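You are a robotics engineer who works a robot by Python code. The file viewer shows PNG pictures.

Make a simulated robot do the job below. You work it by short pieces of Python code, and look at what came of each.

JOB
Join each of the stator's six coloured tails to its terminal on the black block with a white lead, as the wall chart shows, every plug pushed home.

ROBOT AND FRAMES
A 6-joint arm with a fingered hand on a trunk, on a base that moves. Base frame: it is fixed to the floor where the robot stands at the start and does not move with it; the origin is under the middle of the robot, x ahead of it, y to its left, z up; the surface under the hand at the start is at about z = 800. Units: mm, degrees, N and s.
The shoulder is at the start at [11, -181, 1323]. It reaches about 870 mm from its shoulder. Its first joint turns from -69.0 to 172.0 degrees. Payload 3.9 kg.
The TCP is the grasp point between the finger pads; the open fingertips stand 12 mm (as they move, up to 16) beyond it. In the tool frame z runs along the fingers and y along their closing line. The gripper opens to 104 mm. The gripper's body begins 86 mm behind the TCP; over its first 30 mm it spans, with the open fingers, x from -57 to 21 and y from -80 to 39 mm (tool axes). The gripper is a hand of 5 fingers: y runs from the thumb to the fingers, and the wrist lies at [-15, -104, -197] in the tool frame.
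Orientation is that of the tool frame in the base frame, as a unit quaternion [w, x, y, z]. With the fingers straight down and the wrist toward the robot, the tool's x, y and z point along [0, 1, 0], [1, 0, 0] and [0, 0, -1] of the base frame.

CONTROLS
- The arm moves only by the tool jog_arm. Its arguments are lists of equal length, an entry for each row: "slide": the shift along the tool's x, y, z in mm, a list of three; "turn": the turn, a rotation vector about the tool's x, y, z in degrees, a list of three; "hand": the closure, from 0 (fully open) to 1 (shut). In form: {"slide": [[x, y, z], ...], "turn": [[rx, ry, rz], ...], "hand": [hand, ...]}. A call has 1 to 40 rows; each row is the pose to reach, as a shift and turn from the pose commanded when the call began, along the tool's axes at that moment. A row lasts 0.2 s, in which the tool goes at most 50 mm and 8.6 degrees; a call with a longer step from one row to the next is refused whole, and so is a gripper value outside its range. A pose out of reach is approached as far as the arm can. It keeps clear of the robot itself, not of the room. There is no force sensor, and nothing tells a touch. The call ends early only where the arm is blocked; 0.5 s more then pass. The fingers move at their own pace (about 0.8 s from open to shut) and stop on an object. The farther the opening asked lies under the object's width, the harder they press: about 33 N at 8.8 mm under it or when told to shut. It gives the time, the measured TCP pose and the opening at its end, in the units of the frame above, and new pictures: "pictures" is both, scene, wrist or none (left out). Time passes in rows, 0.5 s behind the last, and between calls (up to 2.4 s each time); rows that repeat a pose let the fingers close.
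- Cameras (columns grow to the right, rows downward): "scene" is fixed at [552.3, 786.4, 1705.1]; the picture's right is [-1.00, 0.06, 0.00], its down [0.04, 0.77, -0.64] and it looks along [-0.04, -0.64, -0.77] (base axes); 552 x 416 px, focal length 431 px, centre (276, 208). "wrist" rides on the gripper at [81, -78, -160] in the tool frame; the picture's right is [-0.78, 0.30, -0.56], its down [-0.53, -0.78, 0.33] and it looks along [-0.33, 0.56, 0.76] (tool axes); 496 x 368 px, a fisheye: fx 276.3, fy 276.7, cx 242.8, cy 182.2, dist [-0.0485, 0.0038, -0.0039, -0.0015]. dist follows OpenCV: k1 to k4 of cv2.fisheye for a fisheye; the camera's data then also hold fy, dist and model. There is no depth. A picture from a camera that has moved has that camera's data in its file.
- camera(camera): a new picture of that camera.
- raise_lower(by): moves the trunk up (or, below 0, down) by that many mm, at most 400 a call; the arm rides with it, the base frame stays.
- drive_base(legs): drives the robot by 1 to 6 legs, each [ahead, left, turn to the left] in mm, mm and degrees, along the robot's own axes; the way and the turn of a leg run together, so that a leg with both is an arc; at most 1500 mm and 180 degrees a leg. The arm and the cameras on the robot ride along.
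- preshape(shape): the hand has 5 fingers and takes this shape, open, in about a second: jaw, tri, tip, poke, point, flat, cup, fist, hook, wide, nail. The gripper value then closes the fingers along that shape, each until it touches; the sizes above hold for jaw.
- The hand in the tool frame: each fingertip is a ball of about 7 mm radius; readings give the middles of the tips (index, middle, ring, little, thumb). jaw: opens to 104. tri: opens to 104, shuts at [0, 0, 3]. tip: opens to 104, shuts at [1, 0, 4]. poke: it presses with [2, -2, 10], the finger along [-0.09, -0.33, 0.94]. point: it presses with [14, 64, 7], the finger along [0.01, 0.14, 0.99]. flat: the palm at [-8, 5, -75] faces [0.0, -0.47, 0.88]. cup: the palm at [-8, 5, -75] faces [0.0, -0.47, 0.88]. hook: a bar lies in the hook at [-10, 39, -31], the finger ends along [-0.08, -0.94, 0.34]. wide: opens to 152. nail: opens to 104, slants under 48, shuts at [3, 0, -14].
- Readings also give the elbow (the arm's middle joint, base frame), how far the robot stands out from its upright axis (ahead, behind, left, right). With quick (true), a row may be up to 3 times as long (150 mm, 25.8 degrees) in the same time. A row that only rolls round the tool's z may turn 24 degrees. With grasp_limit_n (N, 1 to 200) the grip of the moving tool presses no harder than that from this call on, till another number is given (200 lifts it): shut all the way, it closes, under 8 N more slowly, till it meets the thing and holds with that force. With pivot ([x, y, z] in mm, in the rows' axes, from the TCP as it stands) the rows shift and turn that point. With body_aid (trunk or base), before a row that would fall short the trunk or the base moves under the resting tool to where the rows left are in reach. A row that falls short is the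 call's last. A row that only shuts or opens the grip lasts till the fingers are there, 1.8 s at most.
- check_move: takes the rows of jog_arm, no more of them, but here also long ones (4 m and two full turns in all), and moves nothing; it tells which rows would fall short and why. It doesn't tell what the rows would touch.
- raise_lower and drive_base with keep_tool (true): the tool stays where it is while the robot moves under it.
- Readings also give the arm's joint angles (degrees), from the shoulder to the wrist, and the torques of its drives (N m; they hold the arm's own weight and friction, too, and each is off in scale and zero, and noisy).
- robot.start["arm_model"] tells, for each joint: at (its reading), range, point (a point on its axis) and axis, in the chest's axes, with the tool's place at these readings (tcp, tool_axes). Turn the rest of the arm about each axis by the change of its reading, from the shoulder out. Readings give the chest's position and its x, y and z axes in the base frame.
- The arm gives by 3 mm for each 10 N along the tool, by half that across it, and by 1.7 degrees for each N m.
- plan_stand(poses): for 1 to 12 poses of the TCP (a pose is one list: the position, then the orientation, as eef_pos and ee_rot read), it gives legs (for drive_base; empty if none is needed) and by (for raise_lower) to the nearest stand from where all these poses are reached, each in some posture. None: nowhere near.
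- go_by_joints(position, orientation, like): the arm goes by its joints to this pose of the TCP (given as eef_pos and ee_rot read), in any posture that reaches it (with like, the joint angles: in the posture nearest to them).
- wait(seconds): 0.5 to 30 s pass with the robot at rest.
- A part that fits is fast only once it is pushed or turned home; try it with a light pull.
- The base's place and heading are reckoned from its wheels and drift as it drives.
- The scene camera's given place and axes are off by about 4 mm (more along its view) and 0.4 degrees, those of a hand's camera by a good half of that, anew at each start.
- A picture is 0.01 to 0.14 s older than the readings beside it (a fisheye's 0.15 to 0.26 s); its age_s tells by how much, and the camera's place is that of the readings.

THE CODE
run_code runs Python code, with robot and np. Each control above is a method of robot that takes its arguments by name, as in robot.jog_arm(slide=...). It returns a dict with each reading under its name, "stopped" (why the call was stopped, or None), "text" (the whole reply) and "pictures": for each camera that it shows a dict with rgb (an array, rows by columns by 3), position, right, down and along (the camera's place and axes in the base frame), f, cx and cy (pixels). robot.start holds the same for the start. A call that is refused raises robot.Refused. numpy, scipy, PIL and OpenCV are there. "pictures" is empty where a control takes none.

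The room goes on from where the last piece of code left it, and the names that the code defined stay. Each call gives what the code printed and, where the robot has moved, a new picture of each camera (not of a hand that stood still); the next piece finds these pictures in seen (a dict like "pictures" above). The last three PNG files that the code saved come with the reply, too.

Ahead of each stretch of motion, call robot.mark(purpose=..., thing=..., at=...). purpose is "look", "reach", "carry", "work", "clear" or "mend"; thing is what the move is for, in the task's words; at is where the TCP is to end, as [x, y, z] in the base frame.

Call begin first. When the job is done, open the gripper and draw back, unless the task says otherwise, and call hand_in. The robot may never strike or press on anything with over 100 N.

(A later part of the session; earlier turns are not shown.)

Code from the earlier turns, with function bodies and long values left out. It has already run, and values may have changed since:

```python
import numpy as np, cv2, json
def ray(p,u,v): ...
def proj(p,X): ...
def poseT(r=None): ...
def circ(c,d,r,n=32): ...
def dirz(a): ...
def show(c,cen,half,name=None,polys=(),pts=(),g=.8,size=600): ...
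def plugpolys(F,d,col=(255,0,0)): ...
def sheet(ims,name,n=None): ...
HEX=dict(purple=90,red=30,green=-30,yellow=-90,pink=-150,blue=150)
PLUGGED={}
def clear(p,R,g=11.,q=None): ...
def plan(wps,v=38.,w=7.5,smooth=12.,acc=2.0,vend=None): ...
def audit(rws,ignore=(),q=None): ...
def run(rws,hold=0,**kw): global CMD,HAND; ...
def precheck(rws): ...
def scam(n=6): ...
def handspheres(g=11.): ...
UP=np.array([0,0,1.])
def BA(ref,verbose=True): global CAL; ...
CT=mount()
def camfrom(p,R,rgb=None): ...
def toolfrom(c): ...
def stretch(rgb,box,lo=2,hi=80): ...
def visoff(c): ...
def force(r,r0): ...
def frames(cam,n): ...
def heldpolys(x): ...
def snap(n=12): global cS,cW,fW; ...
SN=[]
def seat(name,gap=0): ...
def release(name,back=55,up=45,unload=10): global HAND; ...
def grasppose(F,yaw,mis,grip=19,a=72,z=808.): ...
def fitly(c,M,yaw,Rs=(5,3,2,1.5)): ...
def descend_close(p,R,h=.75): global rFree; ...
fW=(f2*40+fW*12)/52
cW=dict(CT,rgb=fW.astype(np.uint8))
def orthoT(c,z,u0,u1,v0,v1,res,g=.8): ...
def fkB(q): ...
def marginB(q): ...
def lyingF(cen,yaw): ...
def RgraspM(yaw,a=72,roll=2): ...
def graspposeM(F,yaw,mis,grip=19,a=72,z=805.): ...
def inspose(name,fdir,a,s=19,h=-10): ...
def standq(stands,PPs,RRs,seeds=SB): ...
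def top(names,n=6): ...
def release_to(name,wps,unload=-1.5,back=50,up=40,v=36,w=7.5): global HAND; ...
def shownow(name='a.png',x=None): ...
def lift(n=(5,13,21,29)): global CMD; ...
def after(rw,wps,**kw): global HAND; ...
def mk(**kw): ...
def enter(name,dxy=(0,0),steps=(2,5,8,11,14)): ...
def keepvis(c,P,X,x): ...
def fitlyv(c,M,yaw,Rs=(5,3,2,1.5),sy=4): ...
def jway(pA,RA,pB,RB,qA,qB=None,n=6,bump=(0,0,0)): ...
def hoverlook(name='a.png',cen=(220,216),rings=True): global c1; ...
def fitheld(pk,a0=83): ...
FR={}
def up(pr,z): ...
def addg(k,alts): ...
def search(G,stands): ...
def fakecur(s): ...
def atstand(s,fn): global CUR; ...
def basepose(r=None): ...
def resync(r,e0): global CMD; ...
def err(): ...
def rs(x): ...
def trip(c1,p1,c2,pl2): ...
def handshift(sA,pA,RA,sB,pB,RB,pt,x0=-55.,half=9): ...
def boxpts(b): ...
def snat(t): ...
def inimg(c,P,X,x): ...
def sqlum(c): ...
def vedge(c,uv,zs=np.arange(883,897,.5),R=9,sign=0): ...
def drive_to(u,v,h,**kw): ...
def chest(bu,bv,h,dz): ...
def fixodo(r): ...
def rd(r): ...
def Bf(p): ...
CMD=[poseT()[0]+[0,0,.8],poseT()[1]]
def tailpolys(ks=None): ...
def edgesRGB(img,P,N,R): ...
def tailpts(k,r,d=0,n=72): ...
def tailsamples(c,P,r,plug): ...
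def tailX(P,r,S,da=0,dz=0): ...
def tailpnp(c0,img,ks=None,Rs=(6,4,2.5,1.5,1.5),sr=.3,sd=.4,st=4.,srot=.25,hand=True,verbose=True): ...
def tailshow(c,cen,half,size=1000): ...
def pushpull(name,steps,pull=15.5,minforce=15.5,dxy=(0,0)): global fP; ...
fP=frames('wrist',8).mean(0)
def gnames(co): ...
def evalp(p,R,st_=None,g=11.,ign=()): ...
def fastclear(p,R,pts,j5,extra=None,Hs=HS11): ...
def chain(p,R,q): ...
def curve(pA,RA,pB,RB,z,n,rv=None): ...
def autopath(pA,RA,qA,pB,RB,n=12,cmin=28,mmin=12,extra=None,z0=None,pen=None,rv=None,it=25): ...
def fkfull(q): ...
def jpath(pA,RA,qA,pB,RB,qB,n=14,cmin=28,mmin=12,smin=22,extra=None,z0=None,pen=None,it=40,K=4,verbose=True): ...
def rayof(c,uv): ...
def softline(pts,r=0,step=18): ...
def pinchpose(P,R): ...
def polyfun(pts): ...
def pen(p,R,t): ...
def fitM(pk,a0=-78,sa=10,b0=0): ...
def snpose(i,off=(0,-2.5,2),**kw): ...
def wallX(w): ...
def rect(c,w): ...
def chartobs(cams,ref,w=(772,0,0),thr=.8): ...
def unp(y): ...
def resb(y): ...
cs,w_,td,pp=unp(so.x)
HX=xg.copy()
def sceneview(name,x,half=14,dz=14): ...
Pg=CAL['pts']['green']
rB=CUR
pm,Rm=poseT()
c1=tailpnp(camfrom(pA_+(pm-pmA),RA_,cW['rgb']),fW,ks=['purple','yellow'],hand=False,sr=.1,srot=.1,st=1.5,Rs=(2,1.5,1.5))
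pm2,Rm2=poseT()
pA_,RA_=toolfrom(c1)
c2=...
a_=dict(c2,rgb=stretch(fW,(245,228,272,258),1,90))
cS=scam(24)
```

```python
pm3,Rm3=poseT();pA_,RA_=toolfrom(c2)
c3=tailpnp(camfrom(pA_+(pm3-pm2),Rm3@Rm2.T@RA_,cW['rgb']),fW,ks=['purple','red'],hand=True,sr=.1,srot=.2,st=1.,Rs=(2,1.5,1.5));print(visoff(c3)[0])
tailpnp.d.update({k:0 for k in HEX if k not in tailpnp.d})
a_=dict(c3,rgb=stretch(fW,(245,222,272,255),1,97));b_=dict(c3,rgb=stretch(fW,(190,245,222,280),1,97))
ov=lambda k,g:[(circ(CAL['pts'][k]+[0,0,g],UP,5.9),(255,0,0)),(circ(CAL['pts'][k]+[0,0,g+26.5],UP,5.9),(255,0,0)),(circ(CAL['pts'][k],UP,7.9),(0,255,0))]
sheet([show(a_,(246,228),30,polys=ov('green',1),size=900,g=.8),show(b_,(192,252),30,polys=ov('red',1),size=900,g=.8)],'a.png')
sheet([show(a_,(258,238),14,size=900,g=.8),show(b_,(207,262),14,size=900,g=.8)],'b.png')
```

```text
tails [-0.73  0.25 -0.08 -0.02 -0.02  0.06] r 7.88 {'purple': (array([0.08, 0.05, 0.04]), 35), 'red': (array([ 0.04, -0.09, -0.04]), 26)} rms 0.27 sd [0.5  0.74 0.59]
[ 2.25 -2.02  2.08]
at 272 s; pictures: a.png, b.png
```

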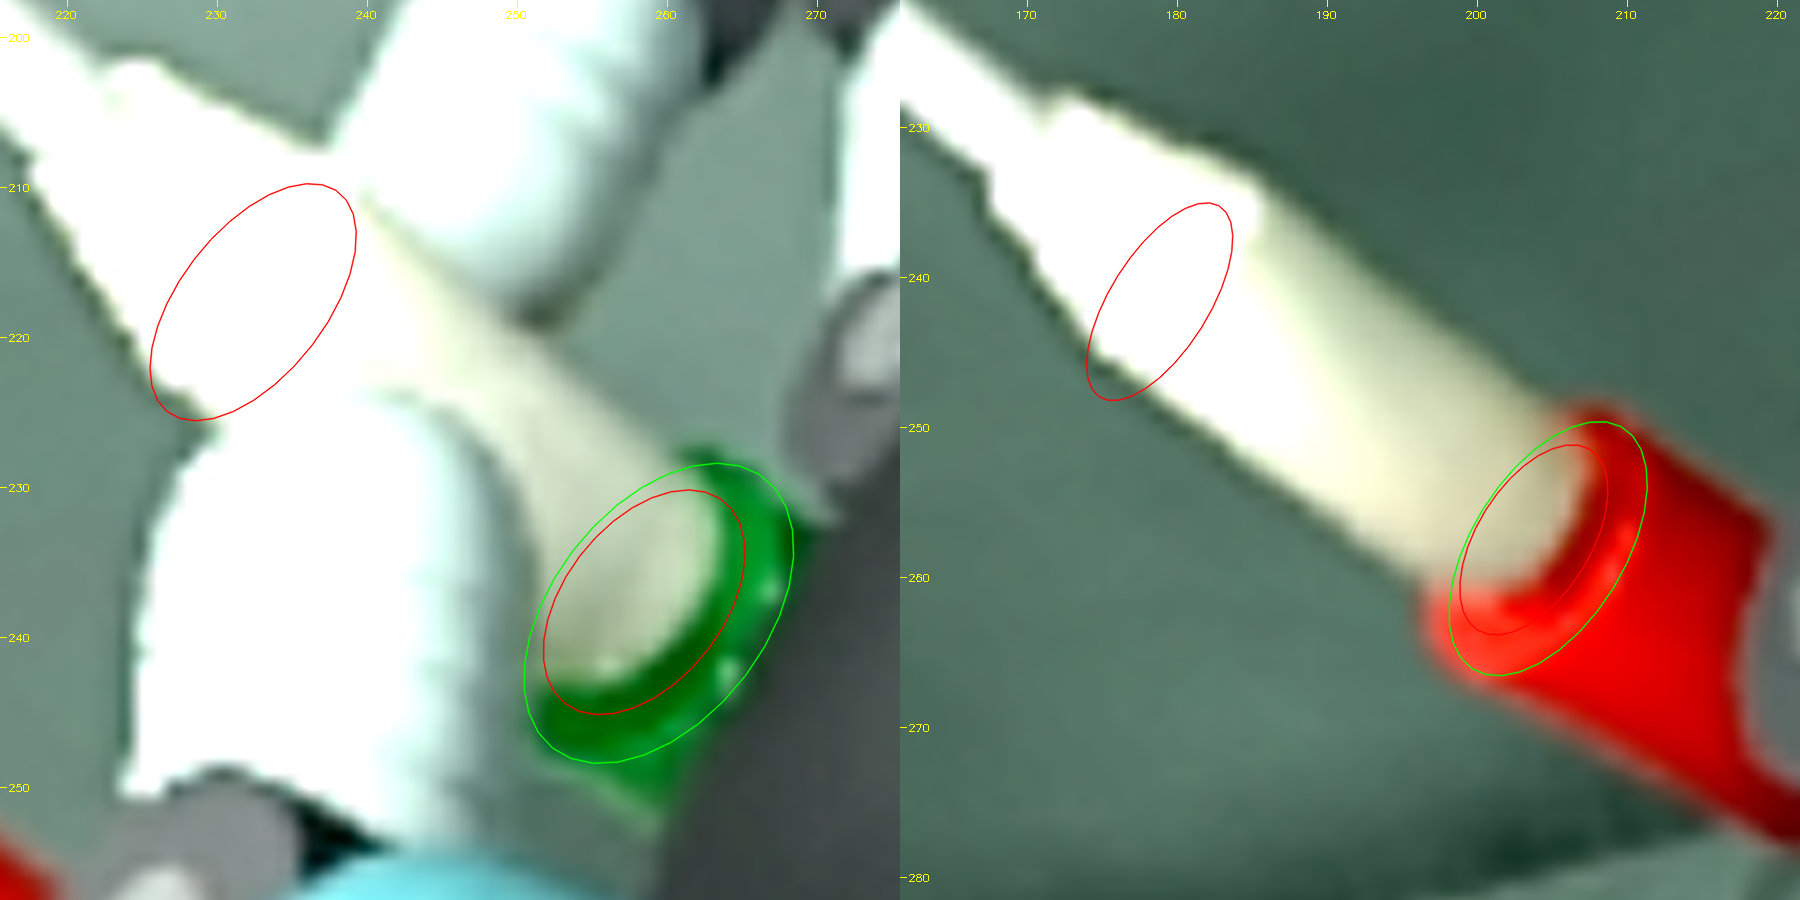

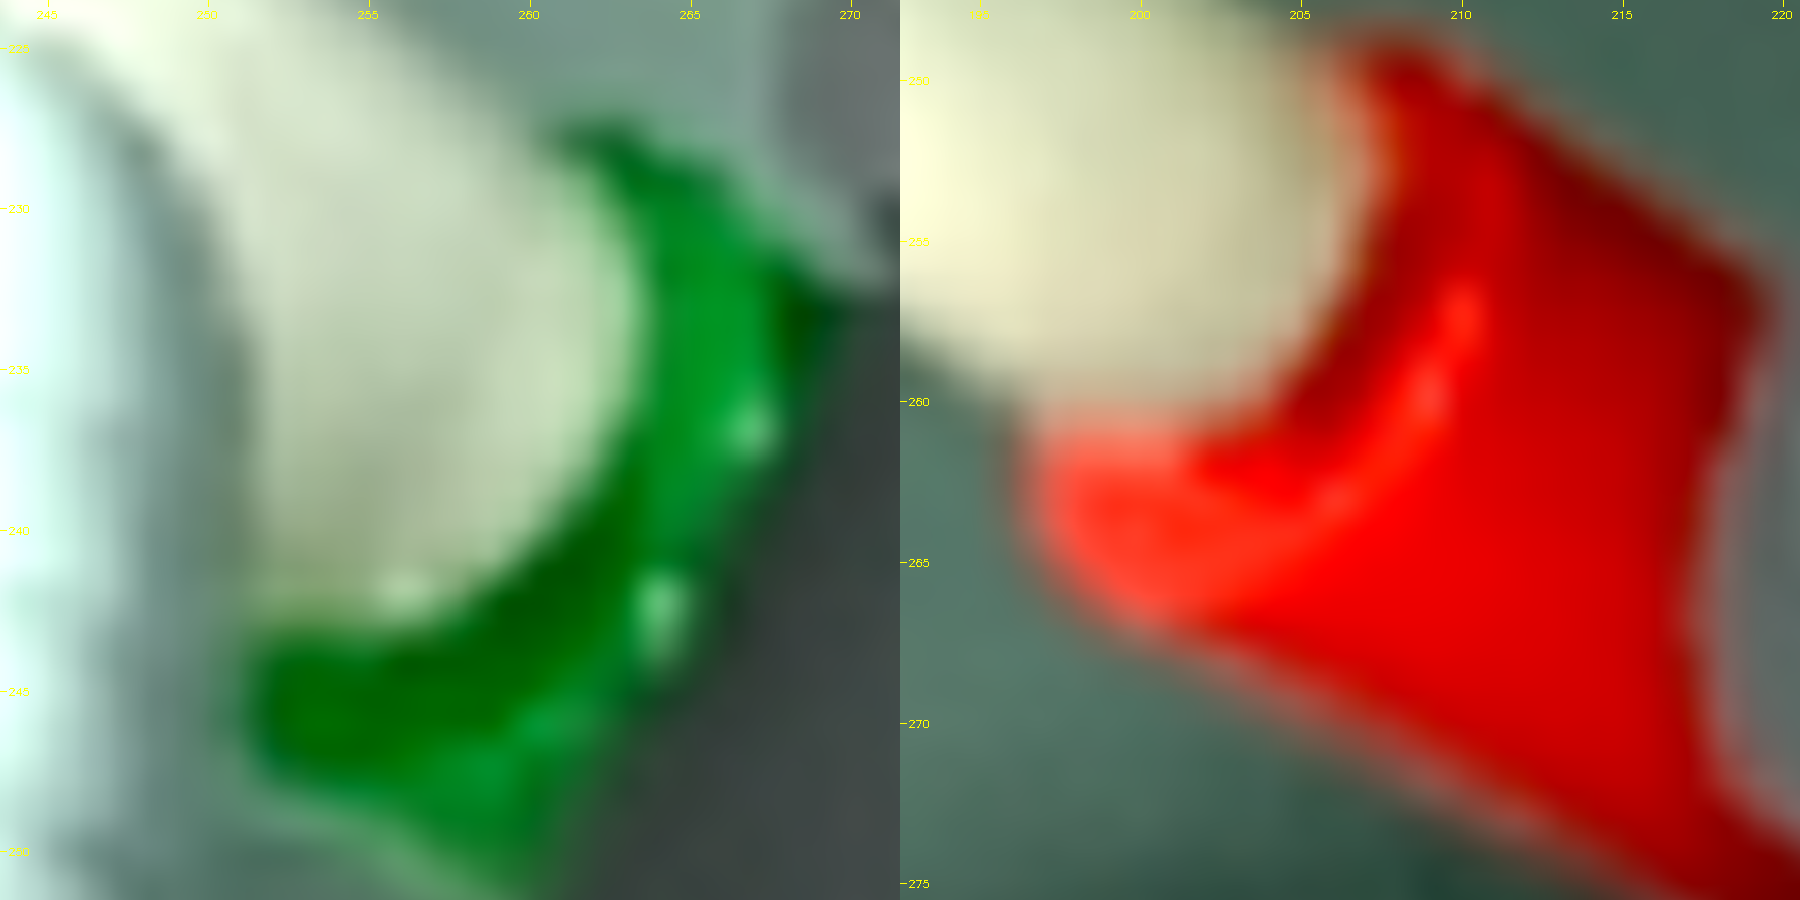

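```python
p2,R2=CMD[0].copy(),CMD[1].copy();z1=poseT()[0][2]
robot.mark(purpose='work',thing='light pull on the plug in the green tail',at=Bf(p2+[0,0,4]))
run([(p2+[0,0,z],R2,1.) for z in (2,4)]);rose=poseT()[0][2]-z1;f=force(CUR,rB);print('rose',rose,'force',f)
fQ=frames('wrist',8).mean(0)
sheet([show(cW,(250,232),24,size=640,g=.6),show(dict(CT,rgb=fQ.astype(np.uint8)),(250,232),24,size=640,g=.6)],'a.png')
if rose<2.2 and f[0]<-2.5:
    PLUGGED['green']=1
    rw0=release('green',unload=-3,back=45,up=45)
    r=run(rw0,grasp_limit_n=15)
    snap(12);cS=scam(12)
    sheet([show(cW,(248,184),184,size=900,g=.7),show(cS,(245,205),110,size=900,g=.7)],'b.png')
```

```text
t 272.7 T [670.26 185.16 998.  ] gap 4.1 q [ 25.6  52.2  66.   94.9 -24.   35.1] stop None
   meas-cmd [-0.05  0.08 -0.17] rot [-0.13  0.09 -0.09] tips [2.5, 9.1, -13.3] [4.3, -12.5, -14.8] tau [15.15 17.74  8.11 -0.01  1.42  0.1 ]
rose 1.8999999999999773 force (-5.5, array([ 2.57,  2.13, -6.33]))
9 rows; joint margins [ 84.37   9.05  38.64  57.51  90.15 136.03] end q [ 18.37  62.95  70.62 106.49 -22.2   35.97] | near: {'stator': (6.5, 'row2', 's53'), 't_yellow': (9.9, 'row2', 's20')}
t 275.5 T [ 658.26  140.92 1043.6 ] gap 24.9 q [ 17.   63.7  72.7 104.2 -20.9  39.4] stop None
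   meas-cmd [-0.41 -0.7   3.43] rot [-0.19  0.03 -0.15] tips [2.2, 20.3, -13.4] [2.8, -19.6, -15.5] tau [10.2  17.57  4.62 -0.27  0.57 -0.12]
at 275 s; pictures: scene, wrist, a.png, b.png
```

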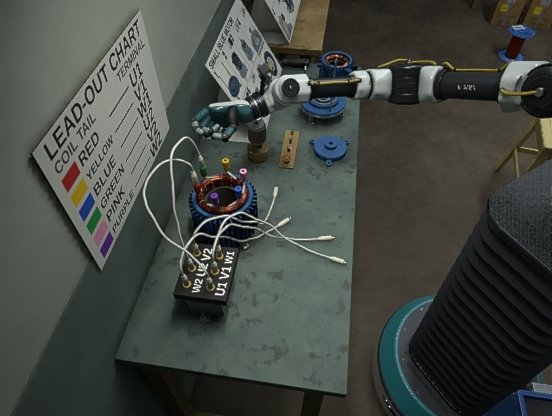

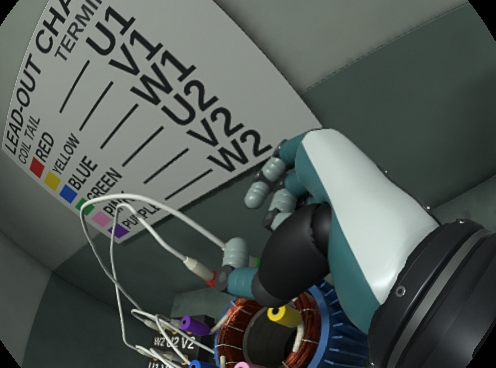

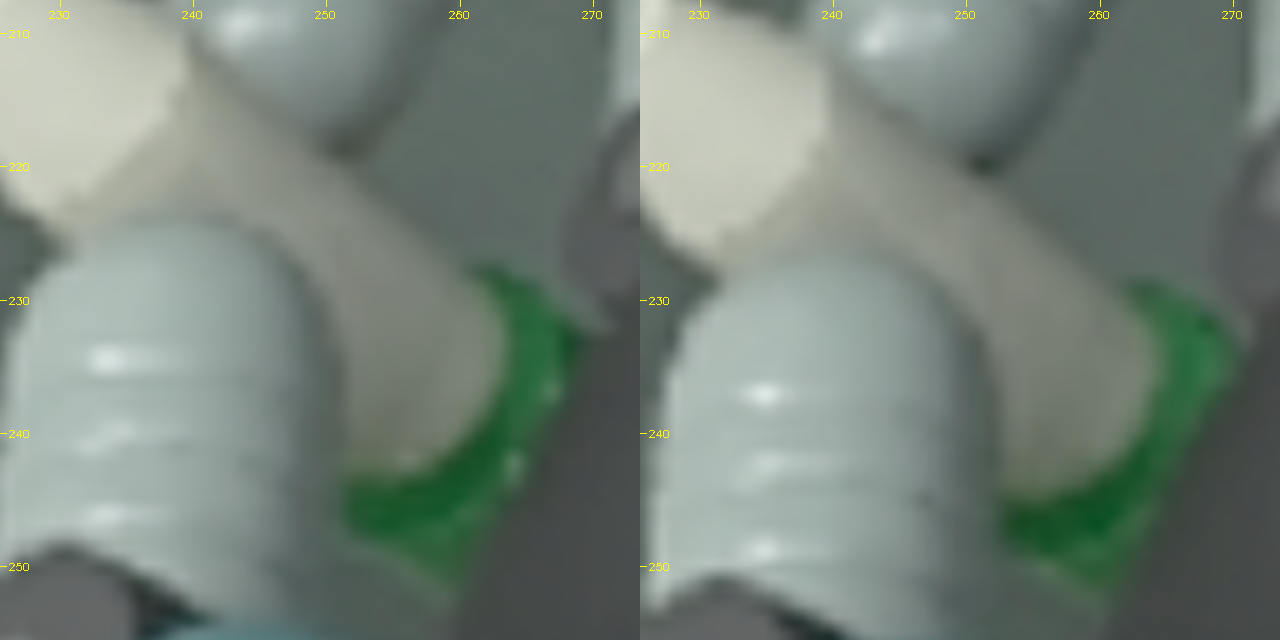

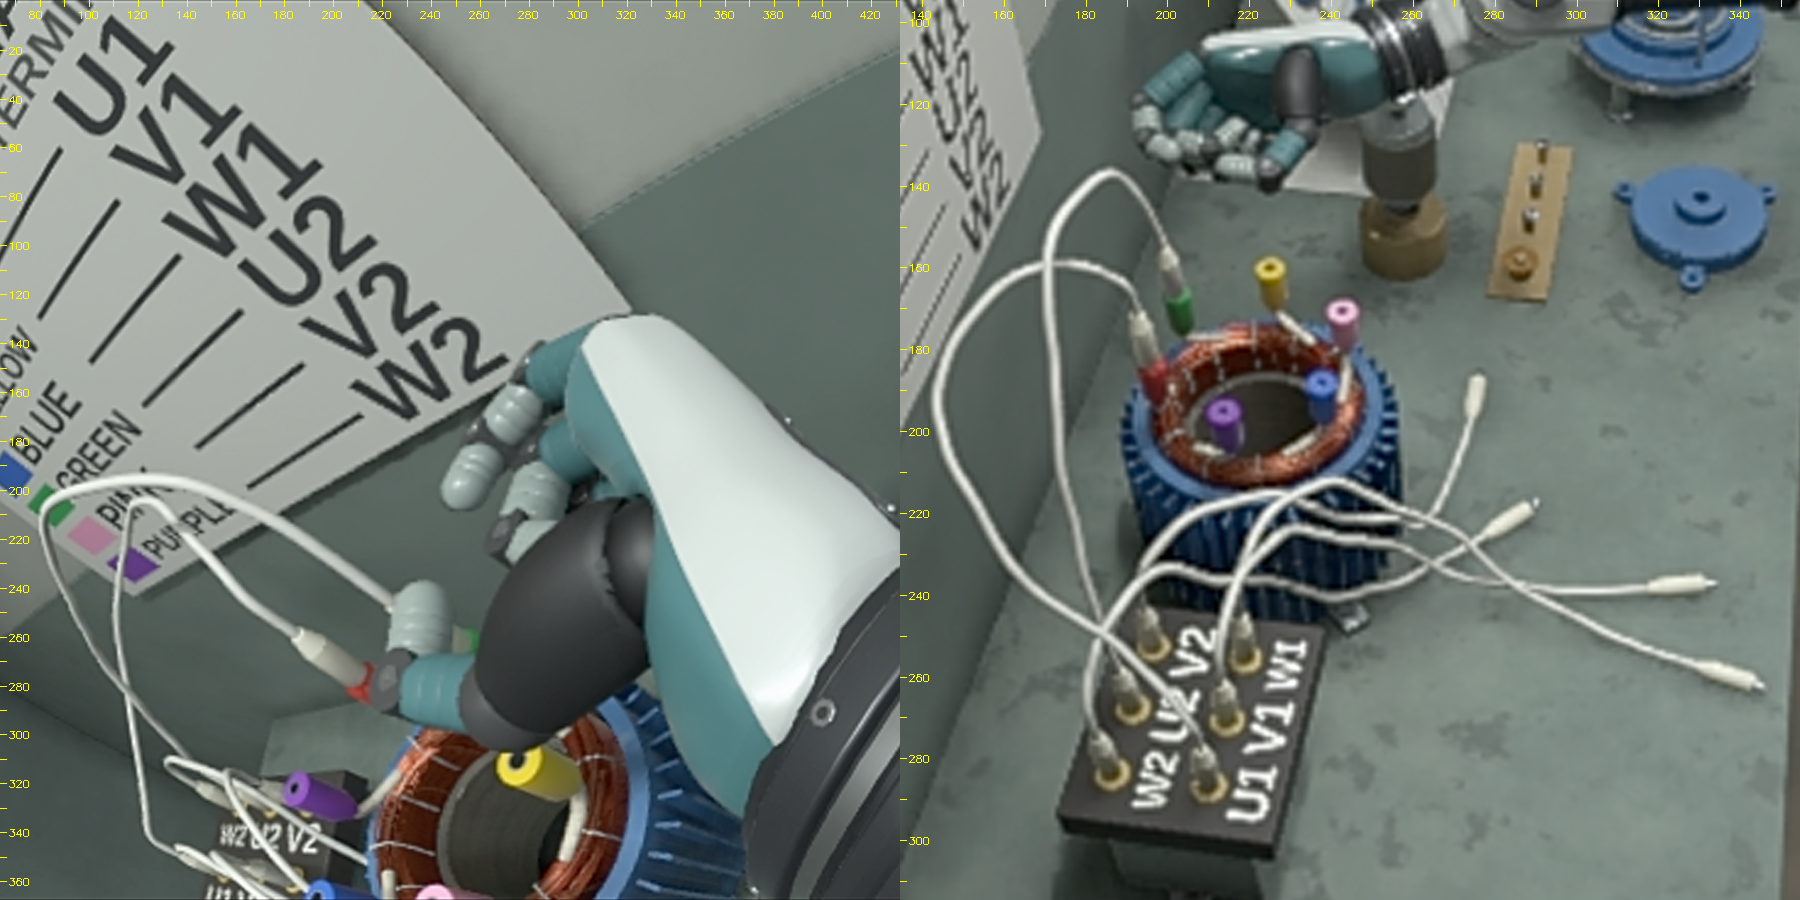

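```python
for k in ('R1','R3','R5'):
    F_,y_=FR[k];FR[k]=fitly(cS,(F_-17*dirz(y_))[:2],y_,Rs=(3,2.5,2,1.5))
FR['R4']=fitly(cS,(324,277),-155,Rs=(4,3,2,1.5))
for mis in (-38,-32,-25):
  for a_ in (84,88,92):
    print('XR3',mis,a_,*evalp(*grasppose(*FR['R3'],mis,18,a_,805),g=26,ign=('table',)))
for fd in (-25,-15,-5,5,15):
    print('Xpurple',fd,*evalp(*inspose('purple',fd,84,16),ign=('t_purple',)))
sheet([orthoT(cS,807,280,600,20,340,0.35)],'b.png')
```

```text
lying [503.73  67.68 -92.17] 0.57 [32]
lying [ 467.18  171.71 -136.  ] 0.52 [37]
lying [ 354.74  209.26 -163.17] 0.57 [38]
lying [ 320.88  271.27 -192.74] 0.42 [40]
XR3 -38 84 [26, 24] [26, 43, 61, 77, -89, -73] {'stator': (2, 73)}
XR3 -38 88 [28, 23] [21, 44, 67, 79, -85, -73] {'stator': (7, 72)}
XR3 -38 92 [26, 21] [17, 46, 73, 80, -80, -72] {'stator': (13, 72)}
XR3 -32 84 [21, 18] [30, 41, 56, 74, -94, -80] {'stator': (2, 73), 't_pink': (19, 74)}
XR3 -32 88 [25, 23] [25, 43, 63, 77, -90, -79] {'stator': (8, 73)}
XR3 -32 92 [27, 23] [21, 45, 68, 79, -85, -79] {'stator': (14, 73)}
XR3 -25 84 [16, 12] [36, 39, 49, 70, -99, -89] {'stator': (0, 74), 't_pink': (12, 91)}
XR3 -25 88 [20, 17] [30, 41, 57, 74, -95, -88] {'stator': (6, 74)}
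XR3 -25 92 [24, 22] [25, 43, 63, 77, -91, -87] {'stator': (13, 74)}
Xpurple -25 [32, 33] [21, 21, 81, -34, -29, -34] {'t_blue': (7, 20)}
Xpurple -15 [36, 38] [17, 26, 86, -13, -24, -49] {'t_blue': (7, 21)}
Xpurple -5 [40, 37] [15, 32, 90, 13, -21, -68] {'t_blue': (6, 21)}
Xpurple 5 [32, 29] [13, 40, 93, 46, -20, -91] {'t_blue': (8, 21)}
Xpurple 15 [23, 20] [14, 49, 90, 87, -23, -123] {'t_pink': (13, 23), 't_blue': (13, 21)}
at 275 s; pictures: b.png
```

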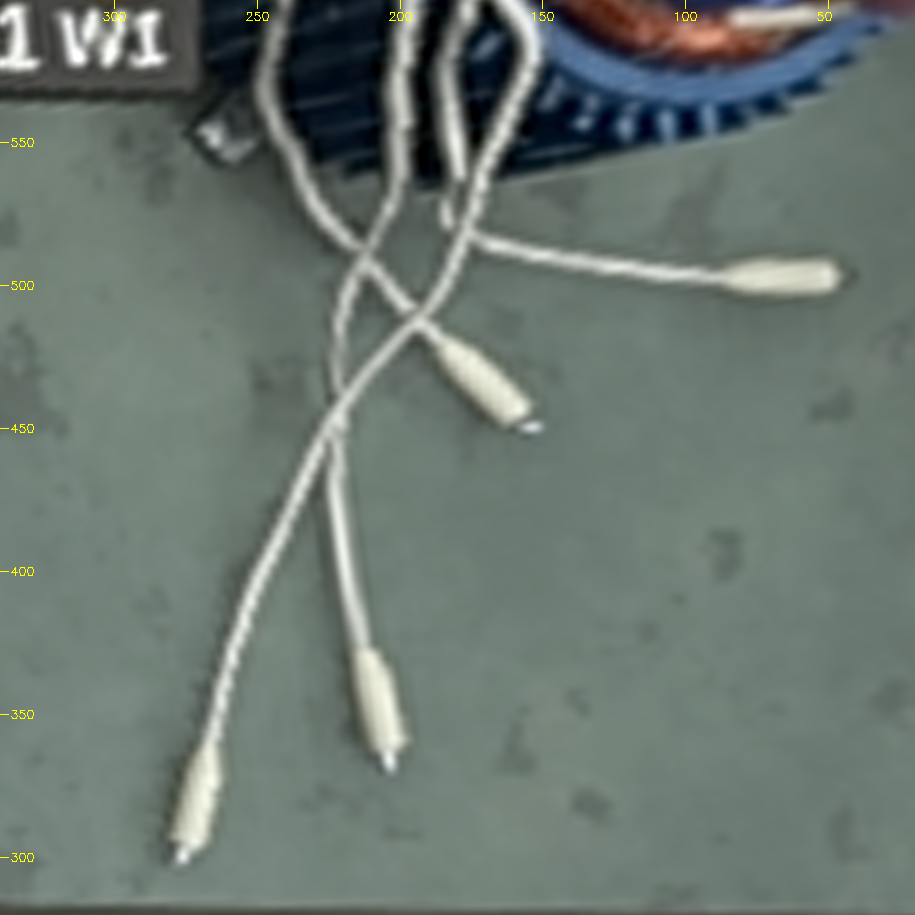

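```python
c79b=cs[2]
sheet([show(c79b,(90,190),120,size=950,g=.7),show(cS,(265,225),70,size=950,g=.7)],'a.png')
```

```text
at 275 s; pictures: a.png
```

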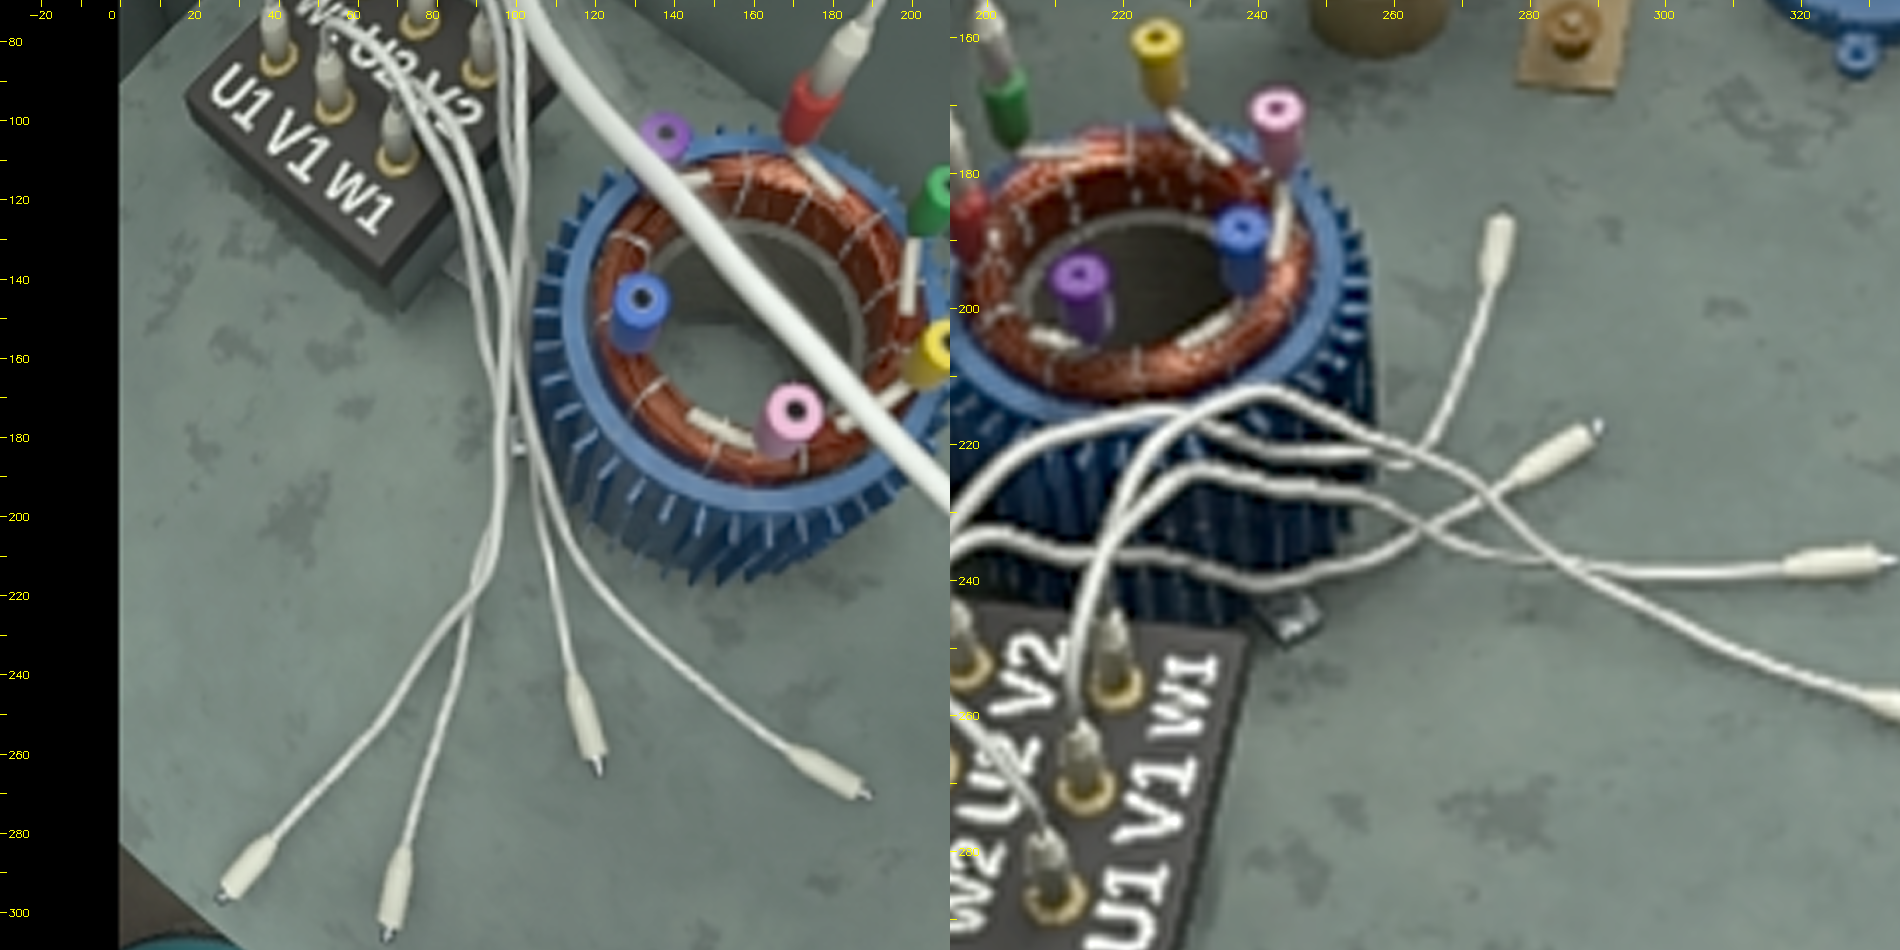

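```python
wW1=[(71,88),(84,102),(92,125),(98,150),(97,175),(96,205),(90,219),(78,235),(65,254),(50,270),(38,282)]
wV1=[(55,72),(72,90),(85,115),(91,150),(96,175),(94,203),(89,220),(85,242),(78,263),(73,282)]
sW1=[(222,222),(229,215),(240,211.5),(250,215),(260,220),(271,224.5),(280,233),(290,240),(305,248),(320,254)]
sV1=[(216,238),(223,228),(231,224),(245,226),(258,228.5),(268,234),(280,237),(295,238.7),(310,238.7)]
def tri(sp,wp_):
    o=[]
    for uv in sp:
        o_,d=ray(cS,*uv);zs=np.arange(800,1030,1.);X_=o_+np.outer((zs-o_[2])/d[2],d);pl=np.array(wp_,float);pl=np.concatenate([np.linspace(a,b,40) for a,b in zip(pl[:-1],pl[1:])])
        e=np.linalg.norm(proj(c79b,X_)[:,None]-pl[None],axis=2).min(1);o.append(X_[e.argmin()].round())
    return np.array(o)
cW1=tri(sW1,wW1);cV1=tri(sV1,wV1);print(cW1,cV1)
SOFT=softline(cW1,2)+softline(cV1,2)
for mis in (-34,-28,-22):
    g_=grasppose(*FR['R3'],mis,18,92,805);Hh=handspheres(24.);X_=g_[0]+Hh[:,:3]@g_[1].T
    D_=np.array([np.linalg.norm(X_-c_,axis=1)-Hh[:,3]-r_ for c_,r_ in softline(cW1,2,5)+softline(cV1,2,5)]);print(mis,D_.min().round(1),np.unravel_index(D_.argmin(),D_.shape))
```

```text
[[584. 318. 971.]
 [568. 311. 989.]
 [552. 280. 966.]
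 [535. 260. 932.]
 [514. 246. 900.]
 [490. 236. 873.]
 [467. 238. 846.]
 [441. 243. 828.]
 [401. 250. 810.]
 [363. 261. 807.]] [[591. 352. 957.]
 [576. 341. 981.]
 [568. 308. 954.]
 [545. 276. 909.]
 [519. 252. 873.]
 [496. 243. 842.]
 [467. 235. 824.]
 [430. 225. 810.]
 [392. 217. 807.]]
-34 6.5 (np.int64(117), np.int64(6))
-28 7.6 (np.int64(117), np.int64(6))
-22 9.1 (np.int64(118), np.int64(6))
at 275 s; pictures: none, as the robot has not moved
```

```python
F3,y3=FR['R3']
gp=grasppose(F3+[-0.3,3,0],y3,-27,18,92,805)
SOFT=softline(cW1,2)+softline(cV1,2)+softline([(664,170,1030),(680,185,1080),(700,230,1085)],2)+softline([(664,227,1030),(690,225,1065)],2)
qA=np.array(CUR['joint angles'])
pre=(gp[0]+[-22,-12,60],gp[1])
z0_=np.zeros(24)
wp=jpath(CMD[0],CMD[1],qA,*pre,np.array([25,43,0,63,77,-91,-87.]),cmin=30,n=18,z0=z0_)
rw=plan([(p_,R_,.76) for p_,R_ in wp]+[(gp[0]+[-3,-2,30],gp[1],.76),(*up(gp,22),.76)],v=34,w=7.6,smooth=8,acc=3)
print([p_.round().astype(int).tolist() for p_,R_,h_ in rw])
audit(rw);precheck(rw)
```

```text
cost 811 clear [30 29 30 29 29 29 31 31 30 34 30 30 33 33 29 30 35 40] sv [36 40 41 39 38 37 38 40 43 46 48 49 50 51 52 53 55 57] margin [10 10 10 11 10 10 10 11 11 12 12 13 13 14 15 16 17 19]
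[[658, 142, 1038], [657, 141, 1034], [654, 140, 1027], [648, 137, 1021], [640, 134, 1015], [631, 131, 1011], [620, 130, 1009], [607, 131, 1009], [593, 133, 1009], [579, 137, 1009], [563, 143, 1009], [547, 148, 1008], [531, 154, 1006], [514, 159, 1001], [498, 163, 995], [482, 166, 984], [468, 166, 967], [458, 164, 940], [453, 160, 907], [451, 161, 878], [449, 165, 854], [459, 172, 832], [467, 177, 818], [469, 178, 813]]
24 rows; joint margins [84.92  9.02 33.88 57.   21.39 90.79] end q [ 26.86  44.73  68.2   78.79 -90.89 -81.21] | near: {'stator': (13.1, 'row23', 's74'), 'table': (19.2, 'row23', 's0')}
check: every row is in reach
at 275 s; pictures: scene, wrist
```

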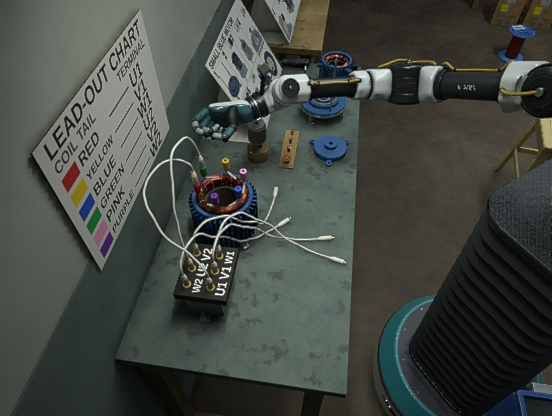

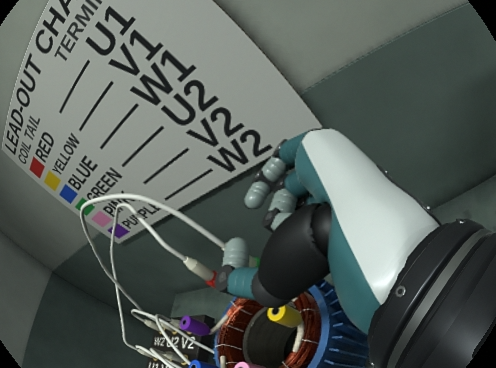

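```python
robot.mark(purpose='reach',thing="free plug of the W2 lead",at=Bf(gp[0]))
r=run(rw)
snap(8);ch=camfrom(CMD[0]+[0,0,poseT()[0][2]-CMD[0][2]],CMD[1],cW['rgb'])
F3n,y3n=fitlyv(ch,(F3-17*dirz(y3))[:2]+[0,3],y3,sy=15);print(F3n-F3)
sheet([show(ch,proj(ch,F3-17*dirz(y3)),50,polys=plugpolys(F3n,dirz(y3n)),size=900,g=.7),show(cS,(270,195),70,size=900,g=.7)],'b.png')
```

```text
t 281.3 T [469.92 177.84 814.5 ] gap 24.9 q [ 26.4  45.   69.7  79.  -90.8 -80.2] stop None
   meas-cmd [ 0.74 -0.23  1.36] rot [ 0.09 -0.03 -0.  ] tips [2.2, 20.3, -13.4] [2.8, -19.6, -15.5] tau [11.99 13.47  6.17  0.15  0.03  0.01]
lying [ 468.17  174.99 -133.36] 0.66 [87]
[1.55 2.73 0.  ]
at 281 s; pictures: scene, wrist, b.png
```

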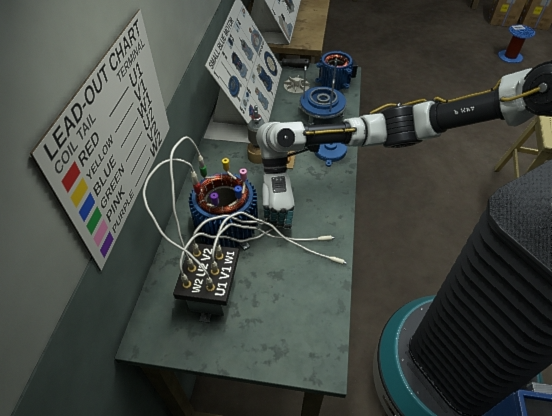

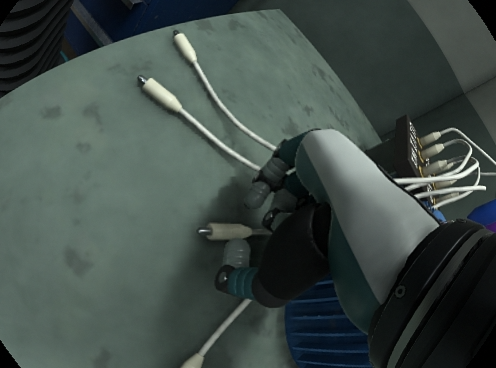

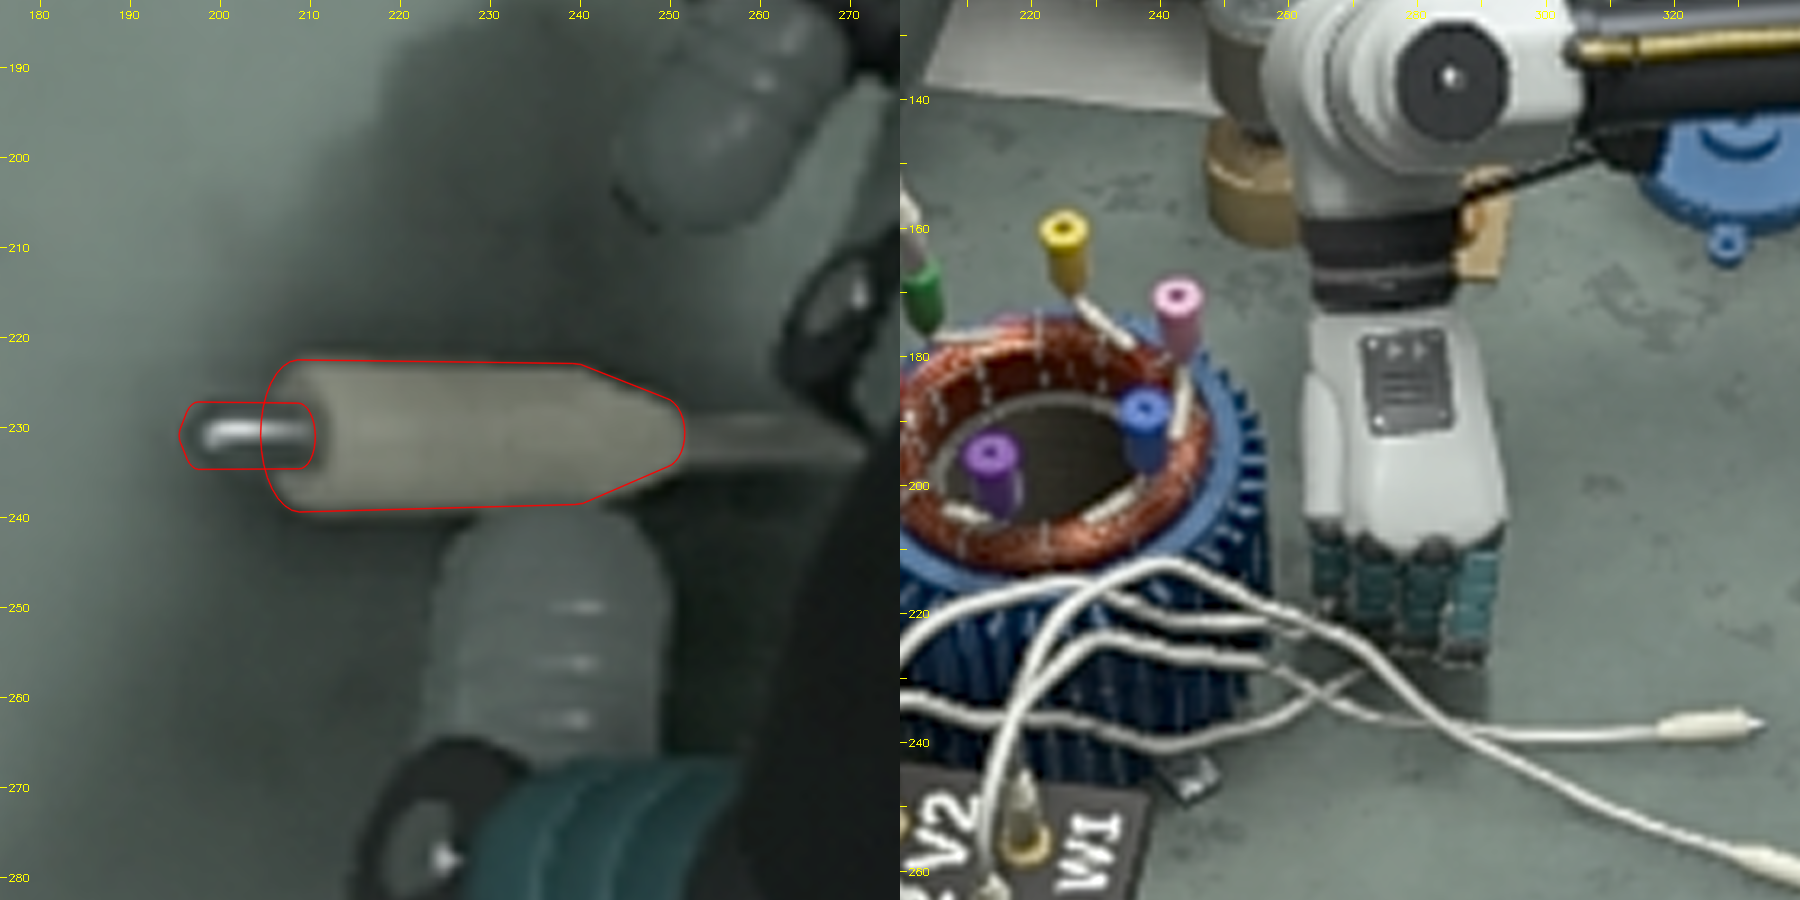

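```python
gp=grasppose(F3n,y3n,-29,18.5,92,804.8)
print({k:(round(v[0],1),v[1]) for k,v in clear(*gp,25).items() if v[0]<20},gp[0]-CMD[0])
robot.mark(purpose='reach',thing="free plug of the W2 lead",at=Bf(gp[0]))
descend_close(*gp,h=.76)
snap(8)
sheet([show(cW,(238,224),50,size=900,g=.6),show(cS,(270,205),70,size=900,g=.7)],'b.png')
```

```text
{'table': (-3.0, 0), 'stator': (11.2, 74)} [  1.57   0.69 -22.2 ]
t 283.9 T [471.39 177.11 792.7 ] gap 9.7 q [ 28.   42.7  64.5  76.6 -90.5 -84.5] stop None
   meas-cmd [ 0.64 -1.66  1.76] rot [-0.03 -0.07 -0.19] tips [3.7, 12.1, -14.2] [3.0, -13.0, -15.4] tau [12.34 12.7   6.52  0.16 -0.05  0.02]
force (-0.4, array([ 0.32, -0.39, -0.23]))
at 284 s; pictures: scene, wrist, b.png
```

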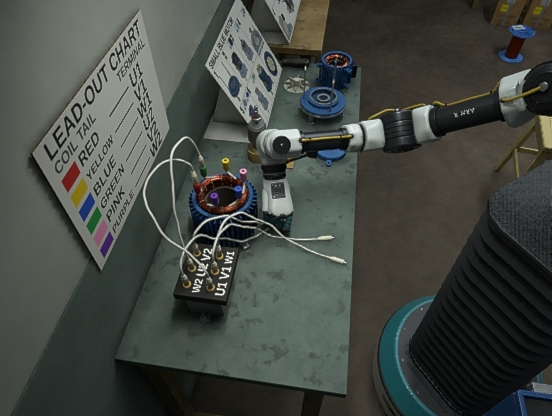

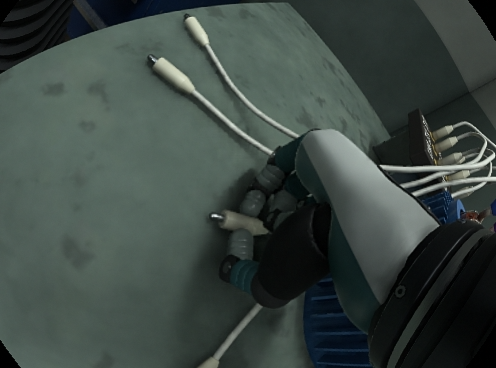

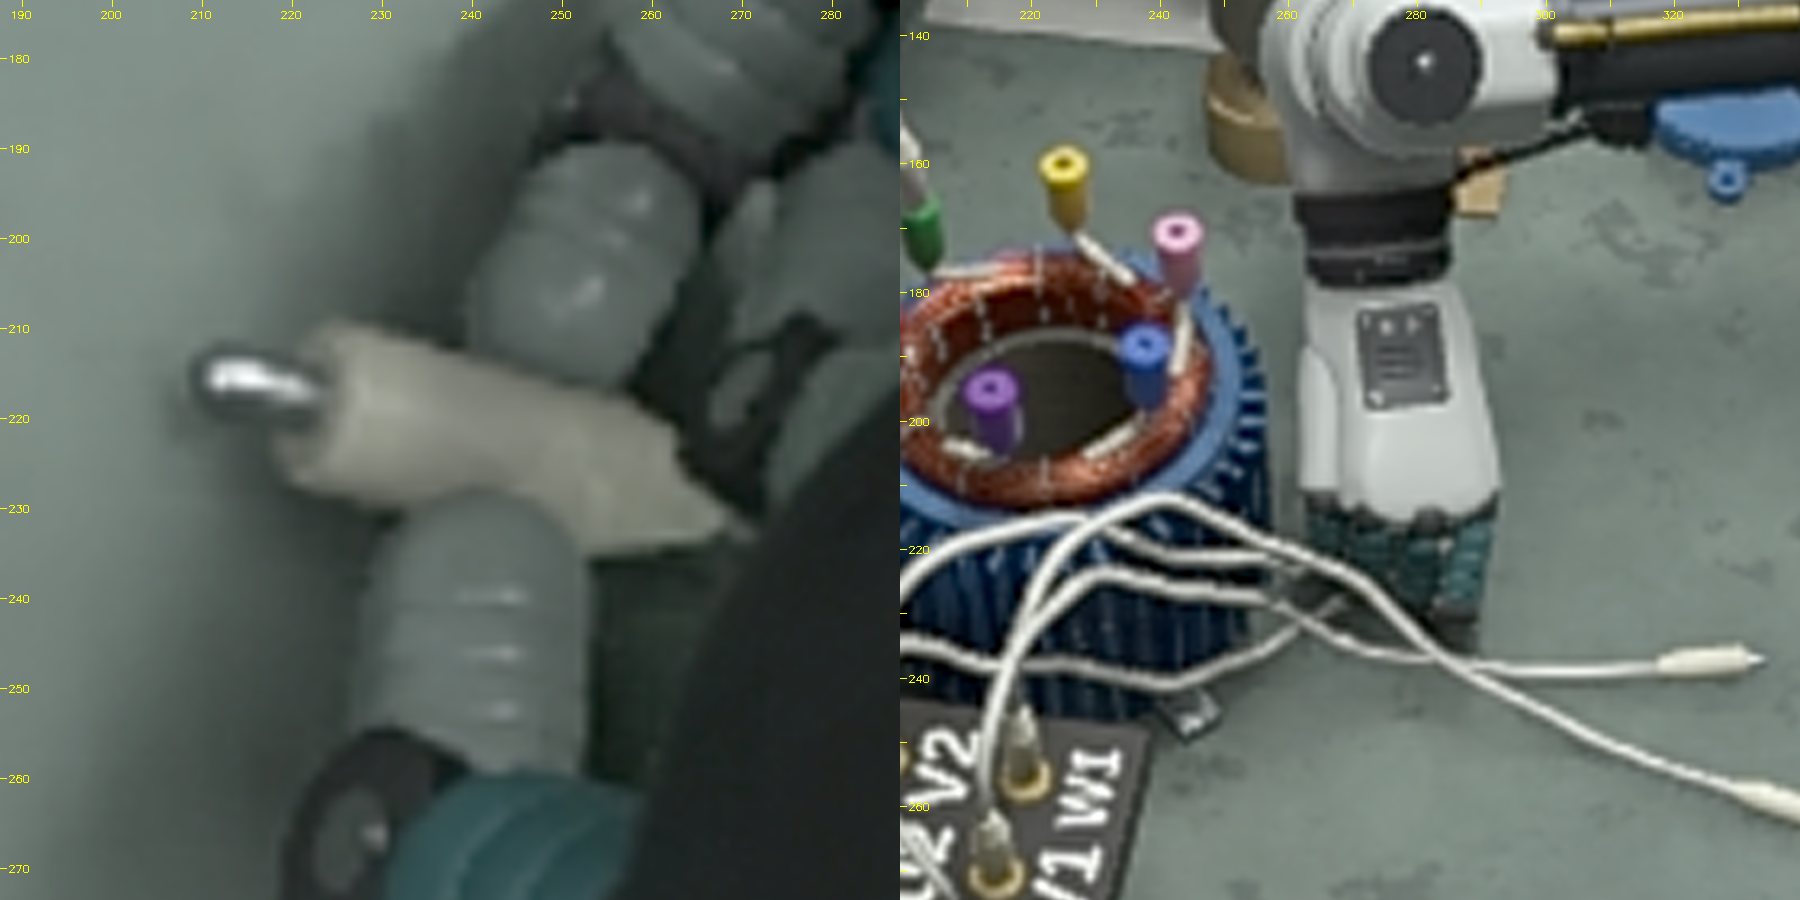

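```python
iR=[i for i,s in enumerate(SN) if abs(s['cmd'][0][0]-658.7)<1.5 and abs(s['cmd'][0][1]-141.6)<1.5][-1]
pR_,RR_=poseT(SN[iR]['r']);cRel=camfrom(pR_+[1,-2.4,0],RR_,SN[iR]['w']['rgb'])
def tri(sp,wp_,cw,z0=800,z1=1200):
    o=[]
    for uv in sp:
        o_,d=ray(cS,*uv);zs=np.arange(z0,z1,1.);X_=o_+np.outer((zs-o_[2])/d[2],d);pl=np.array(wp_,float);pl=np.concatenate([np.linspace(a,b,40) for a,b in zip(pl[:-1],pl[1:])])
        e=np.linalg.norm(proj(cw,X_)[:,None]-pl[None],axis=2).min(1);o.append(X_[e.argmin()].round())
    return np.array(o)
cG=tri([(200,152),(193,141),(186,136),(177,143),(171,156),(172,180),(173,205),(178,225),(184,243)],[(240,258),(225,247),(190,220),(160,202),(125,196),(95,198),(82,206),(85,220),(98,255),(113,283),(135,315)],cRel,930)
cR=tri([(191,168),(183,161),(172,158),(157,164),(146,180),(145,198),(153,218),(164,235),(184,249),(200,265)],[(184,258),(160,240),(140,216),(123,203),(116,208),(112,235),(113,275),(120,320),(124,345),(135,352)],cRel,930)
print(cG,cR)
```

```text
[[ 663.  169. 1030.]
 [ 671.  178. 1070.]
 [ 674.  203. 1105.]
 [ 675.  251. 1128.]
 [ 708.  226. 1065.]
 [ 672.  321. 1093.]
 [ 666.  356. 1059.]
 [ 655.  378. 1025.]
 [ 643.  397.  991.]] [[ 668.  226. 1034.]
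 [ 679.  235. 1062.]
 [ 695.  249. 1082.]
 [ 716.  279. 1091.]
 [ 735.  307. 1070.]
 [ 740.  325. 1033.]
 [ 734.  332.  976.]
 [ 675.  406. 1025.]
 [ 637.  416.  999.]
 [ 603.  434.  974.]]
at 284 s; pictures: none, as the robot has not moved
```

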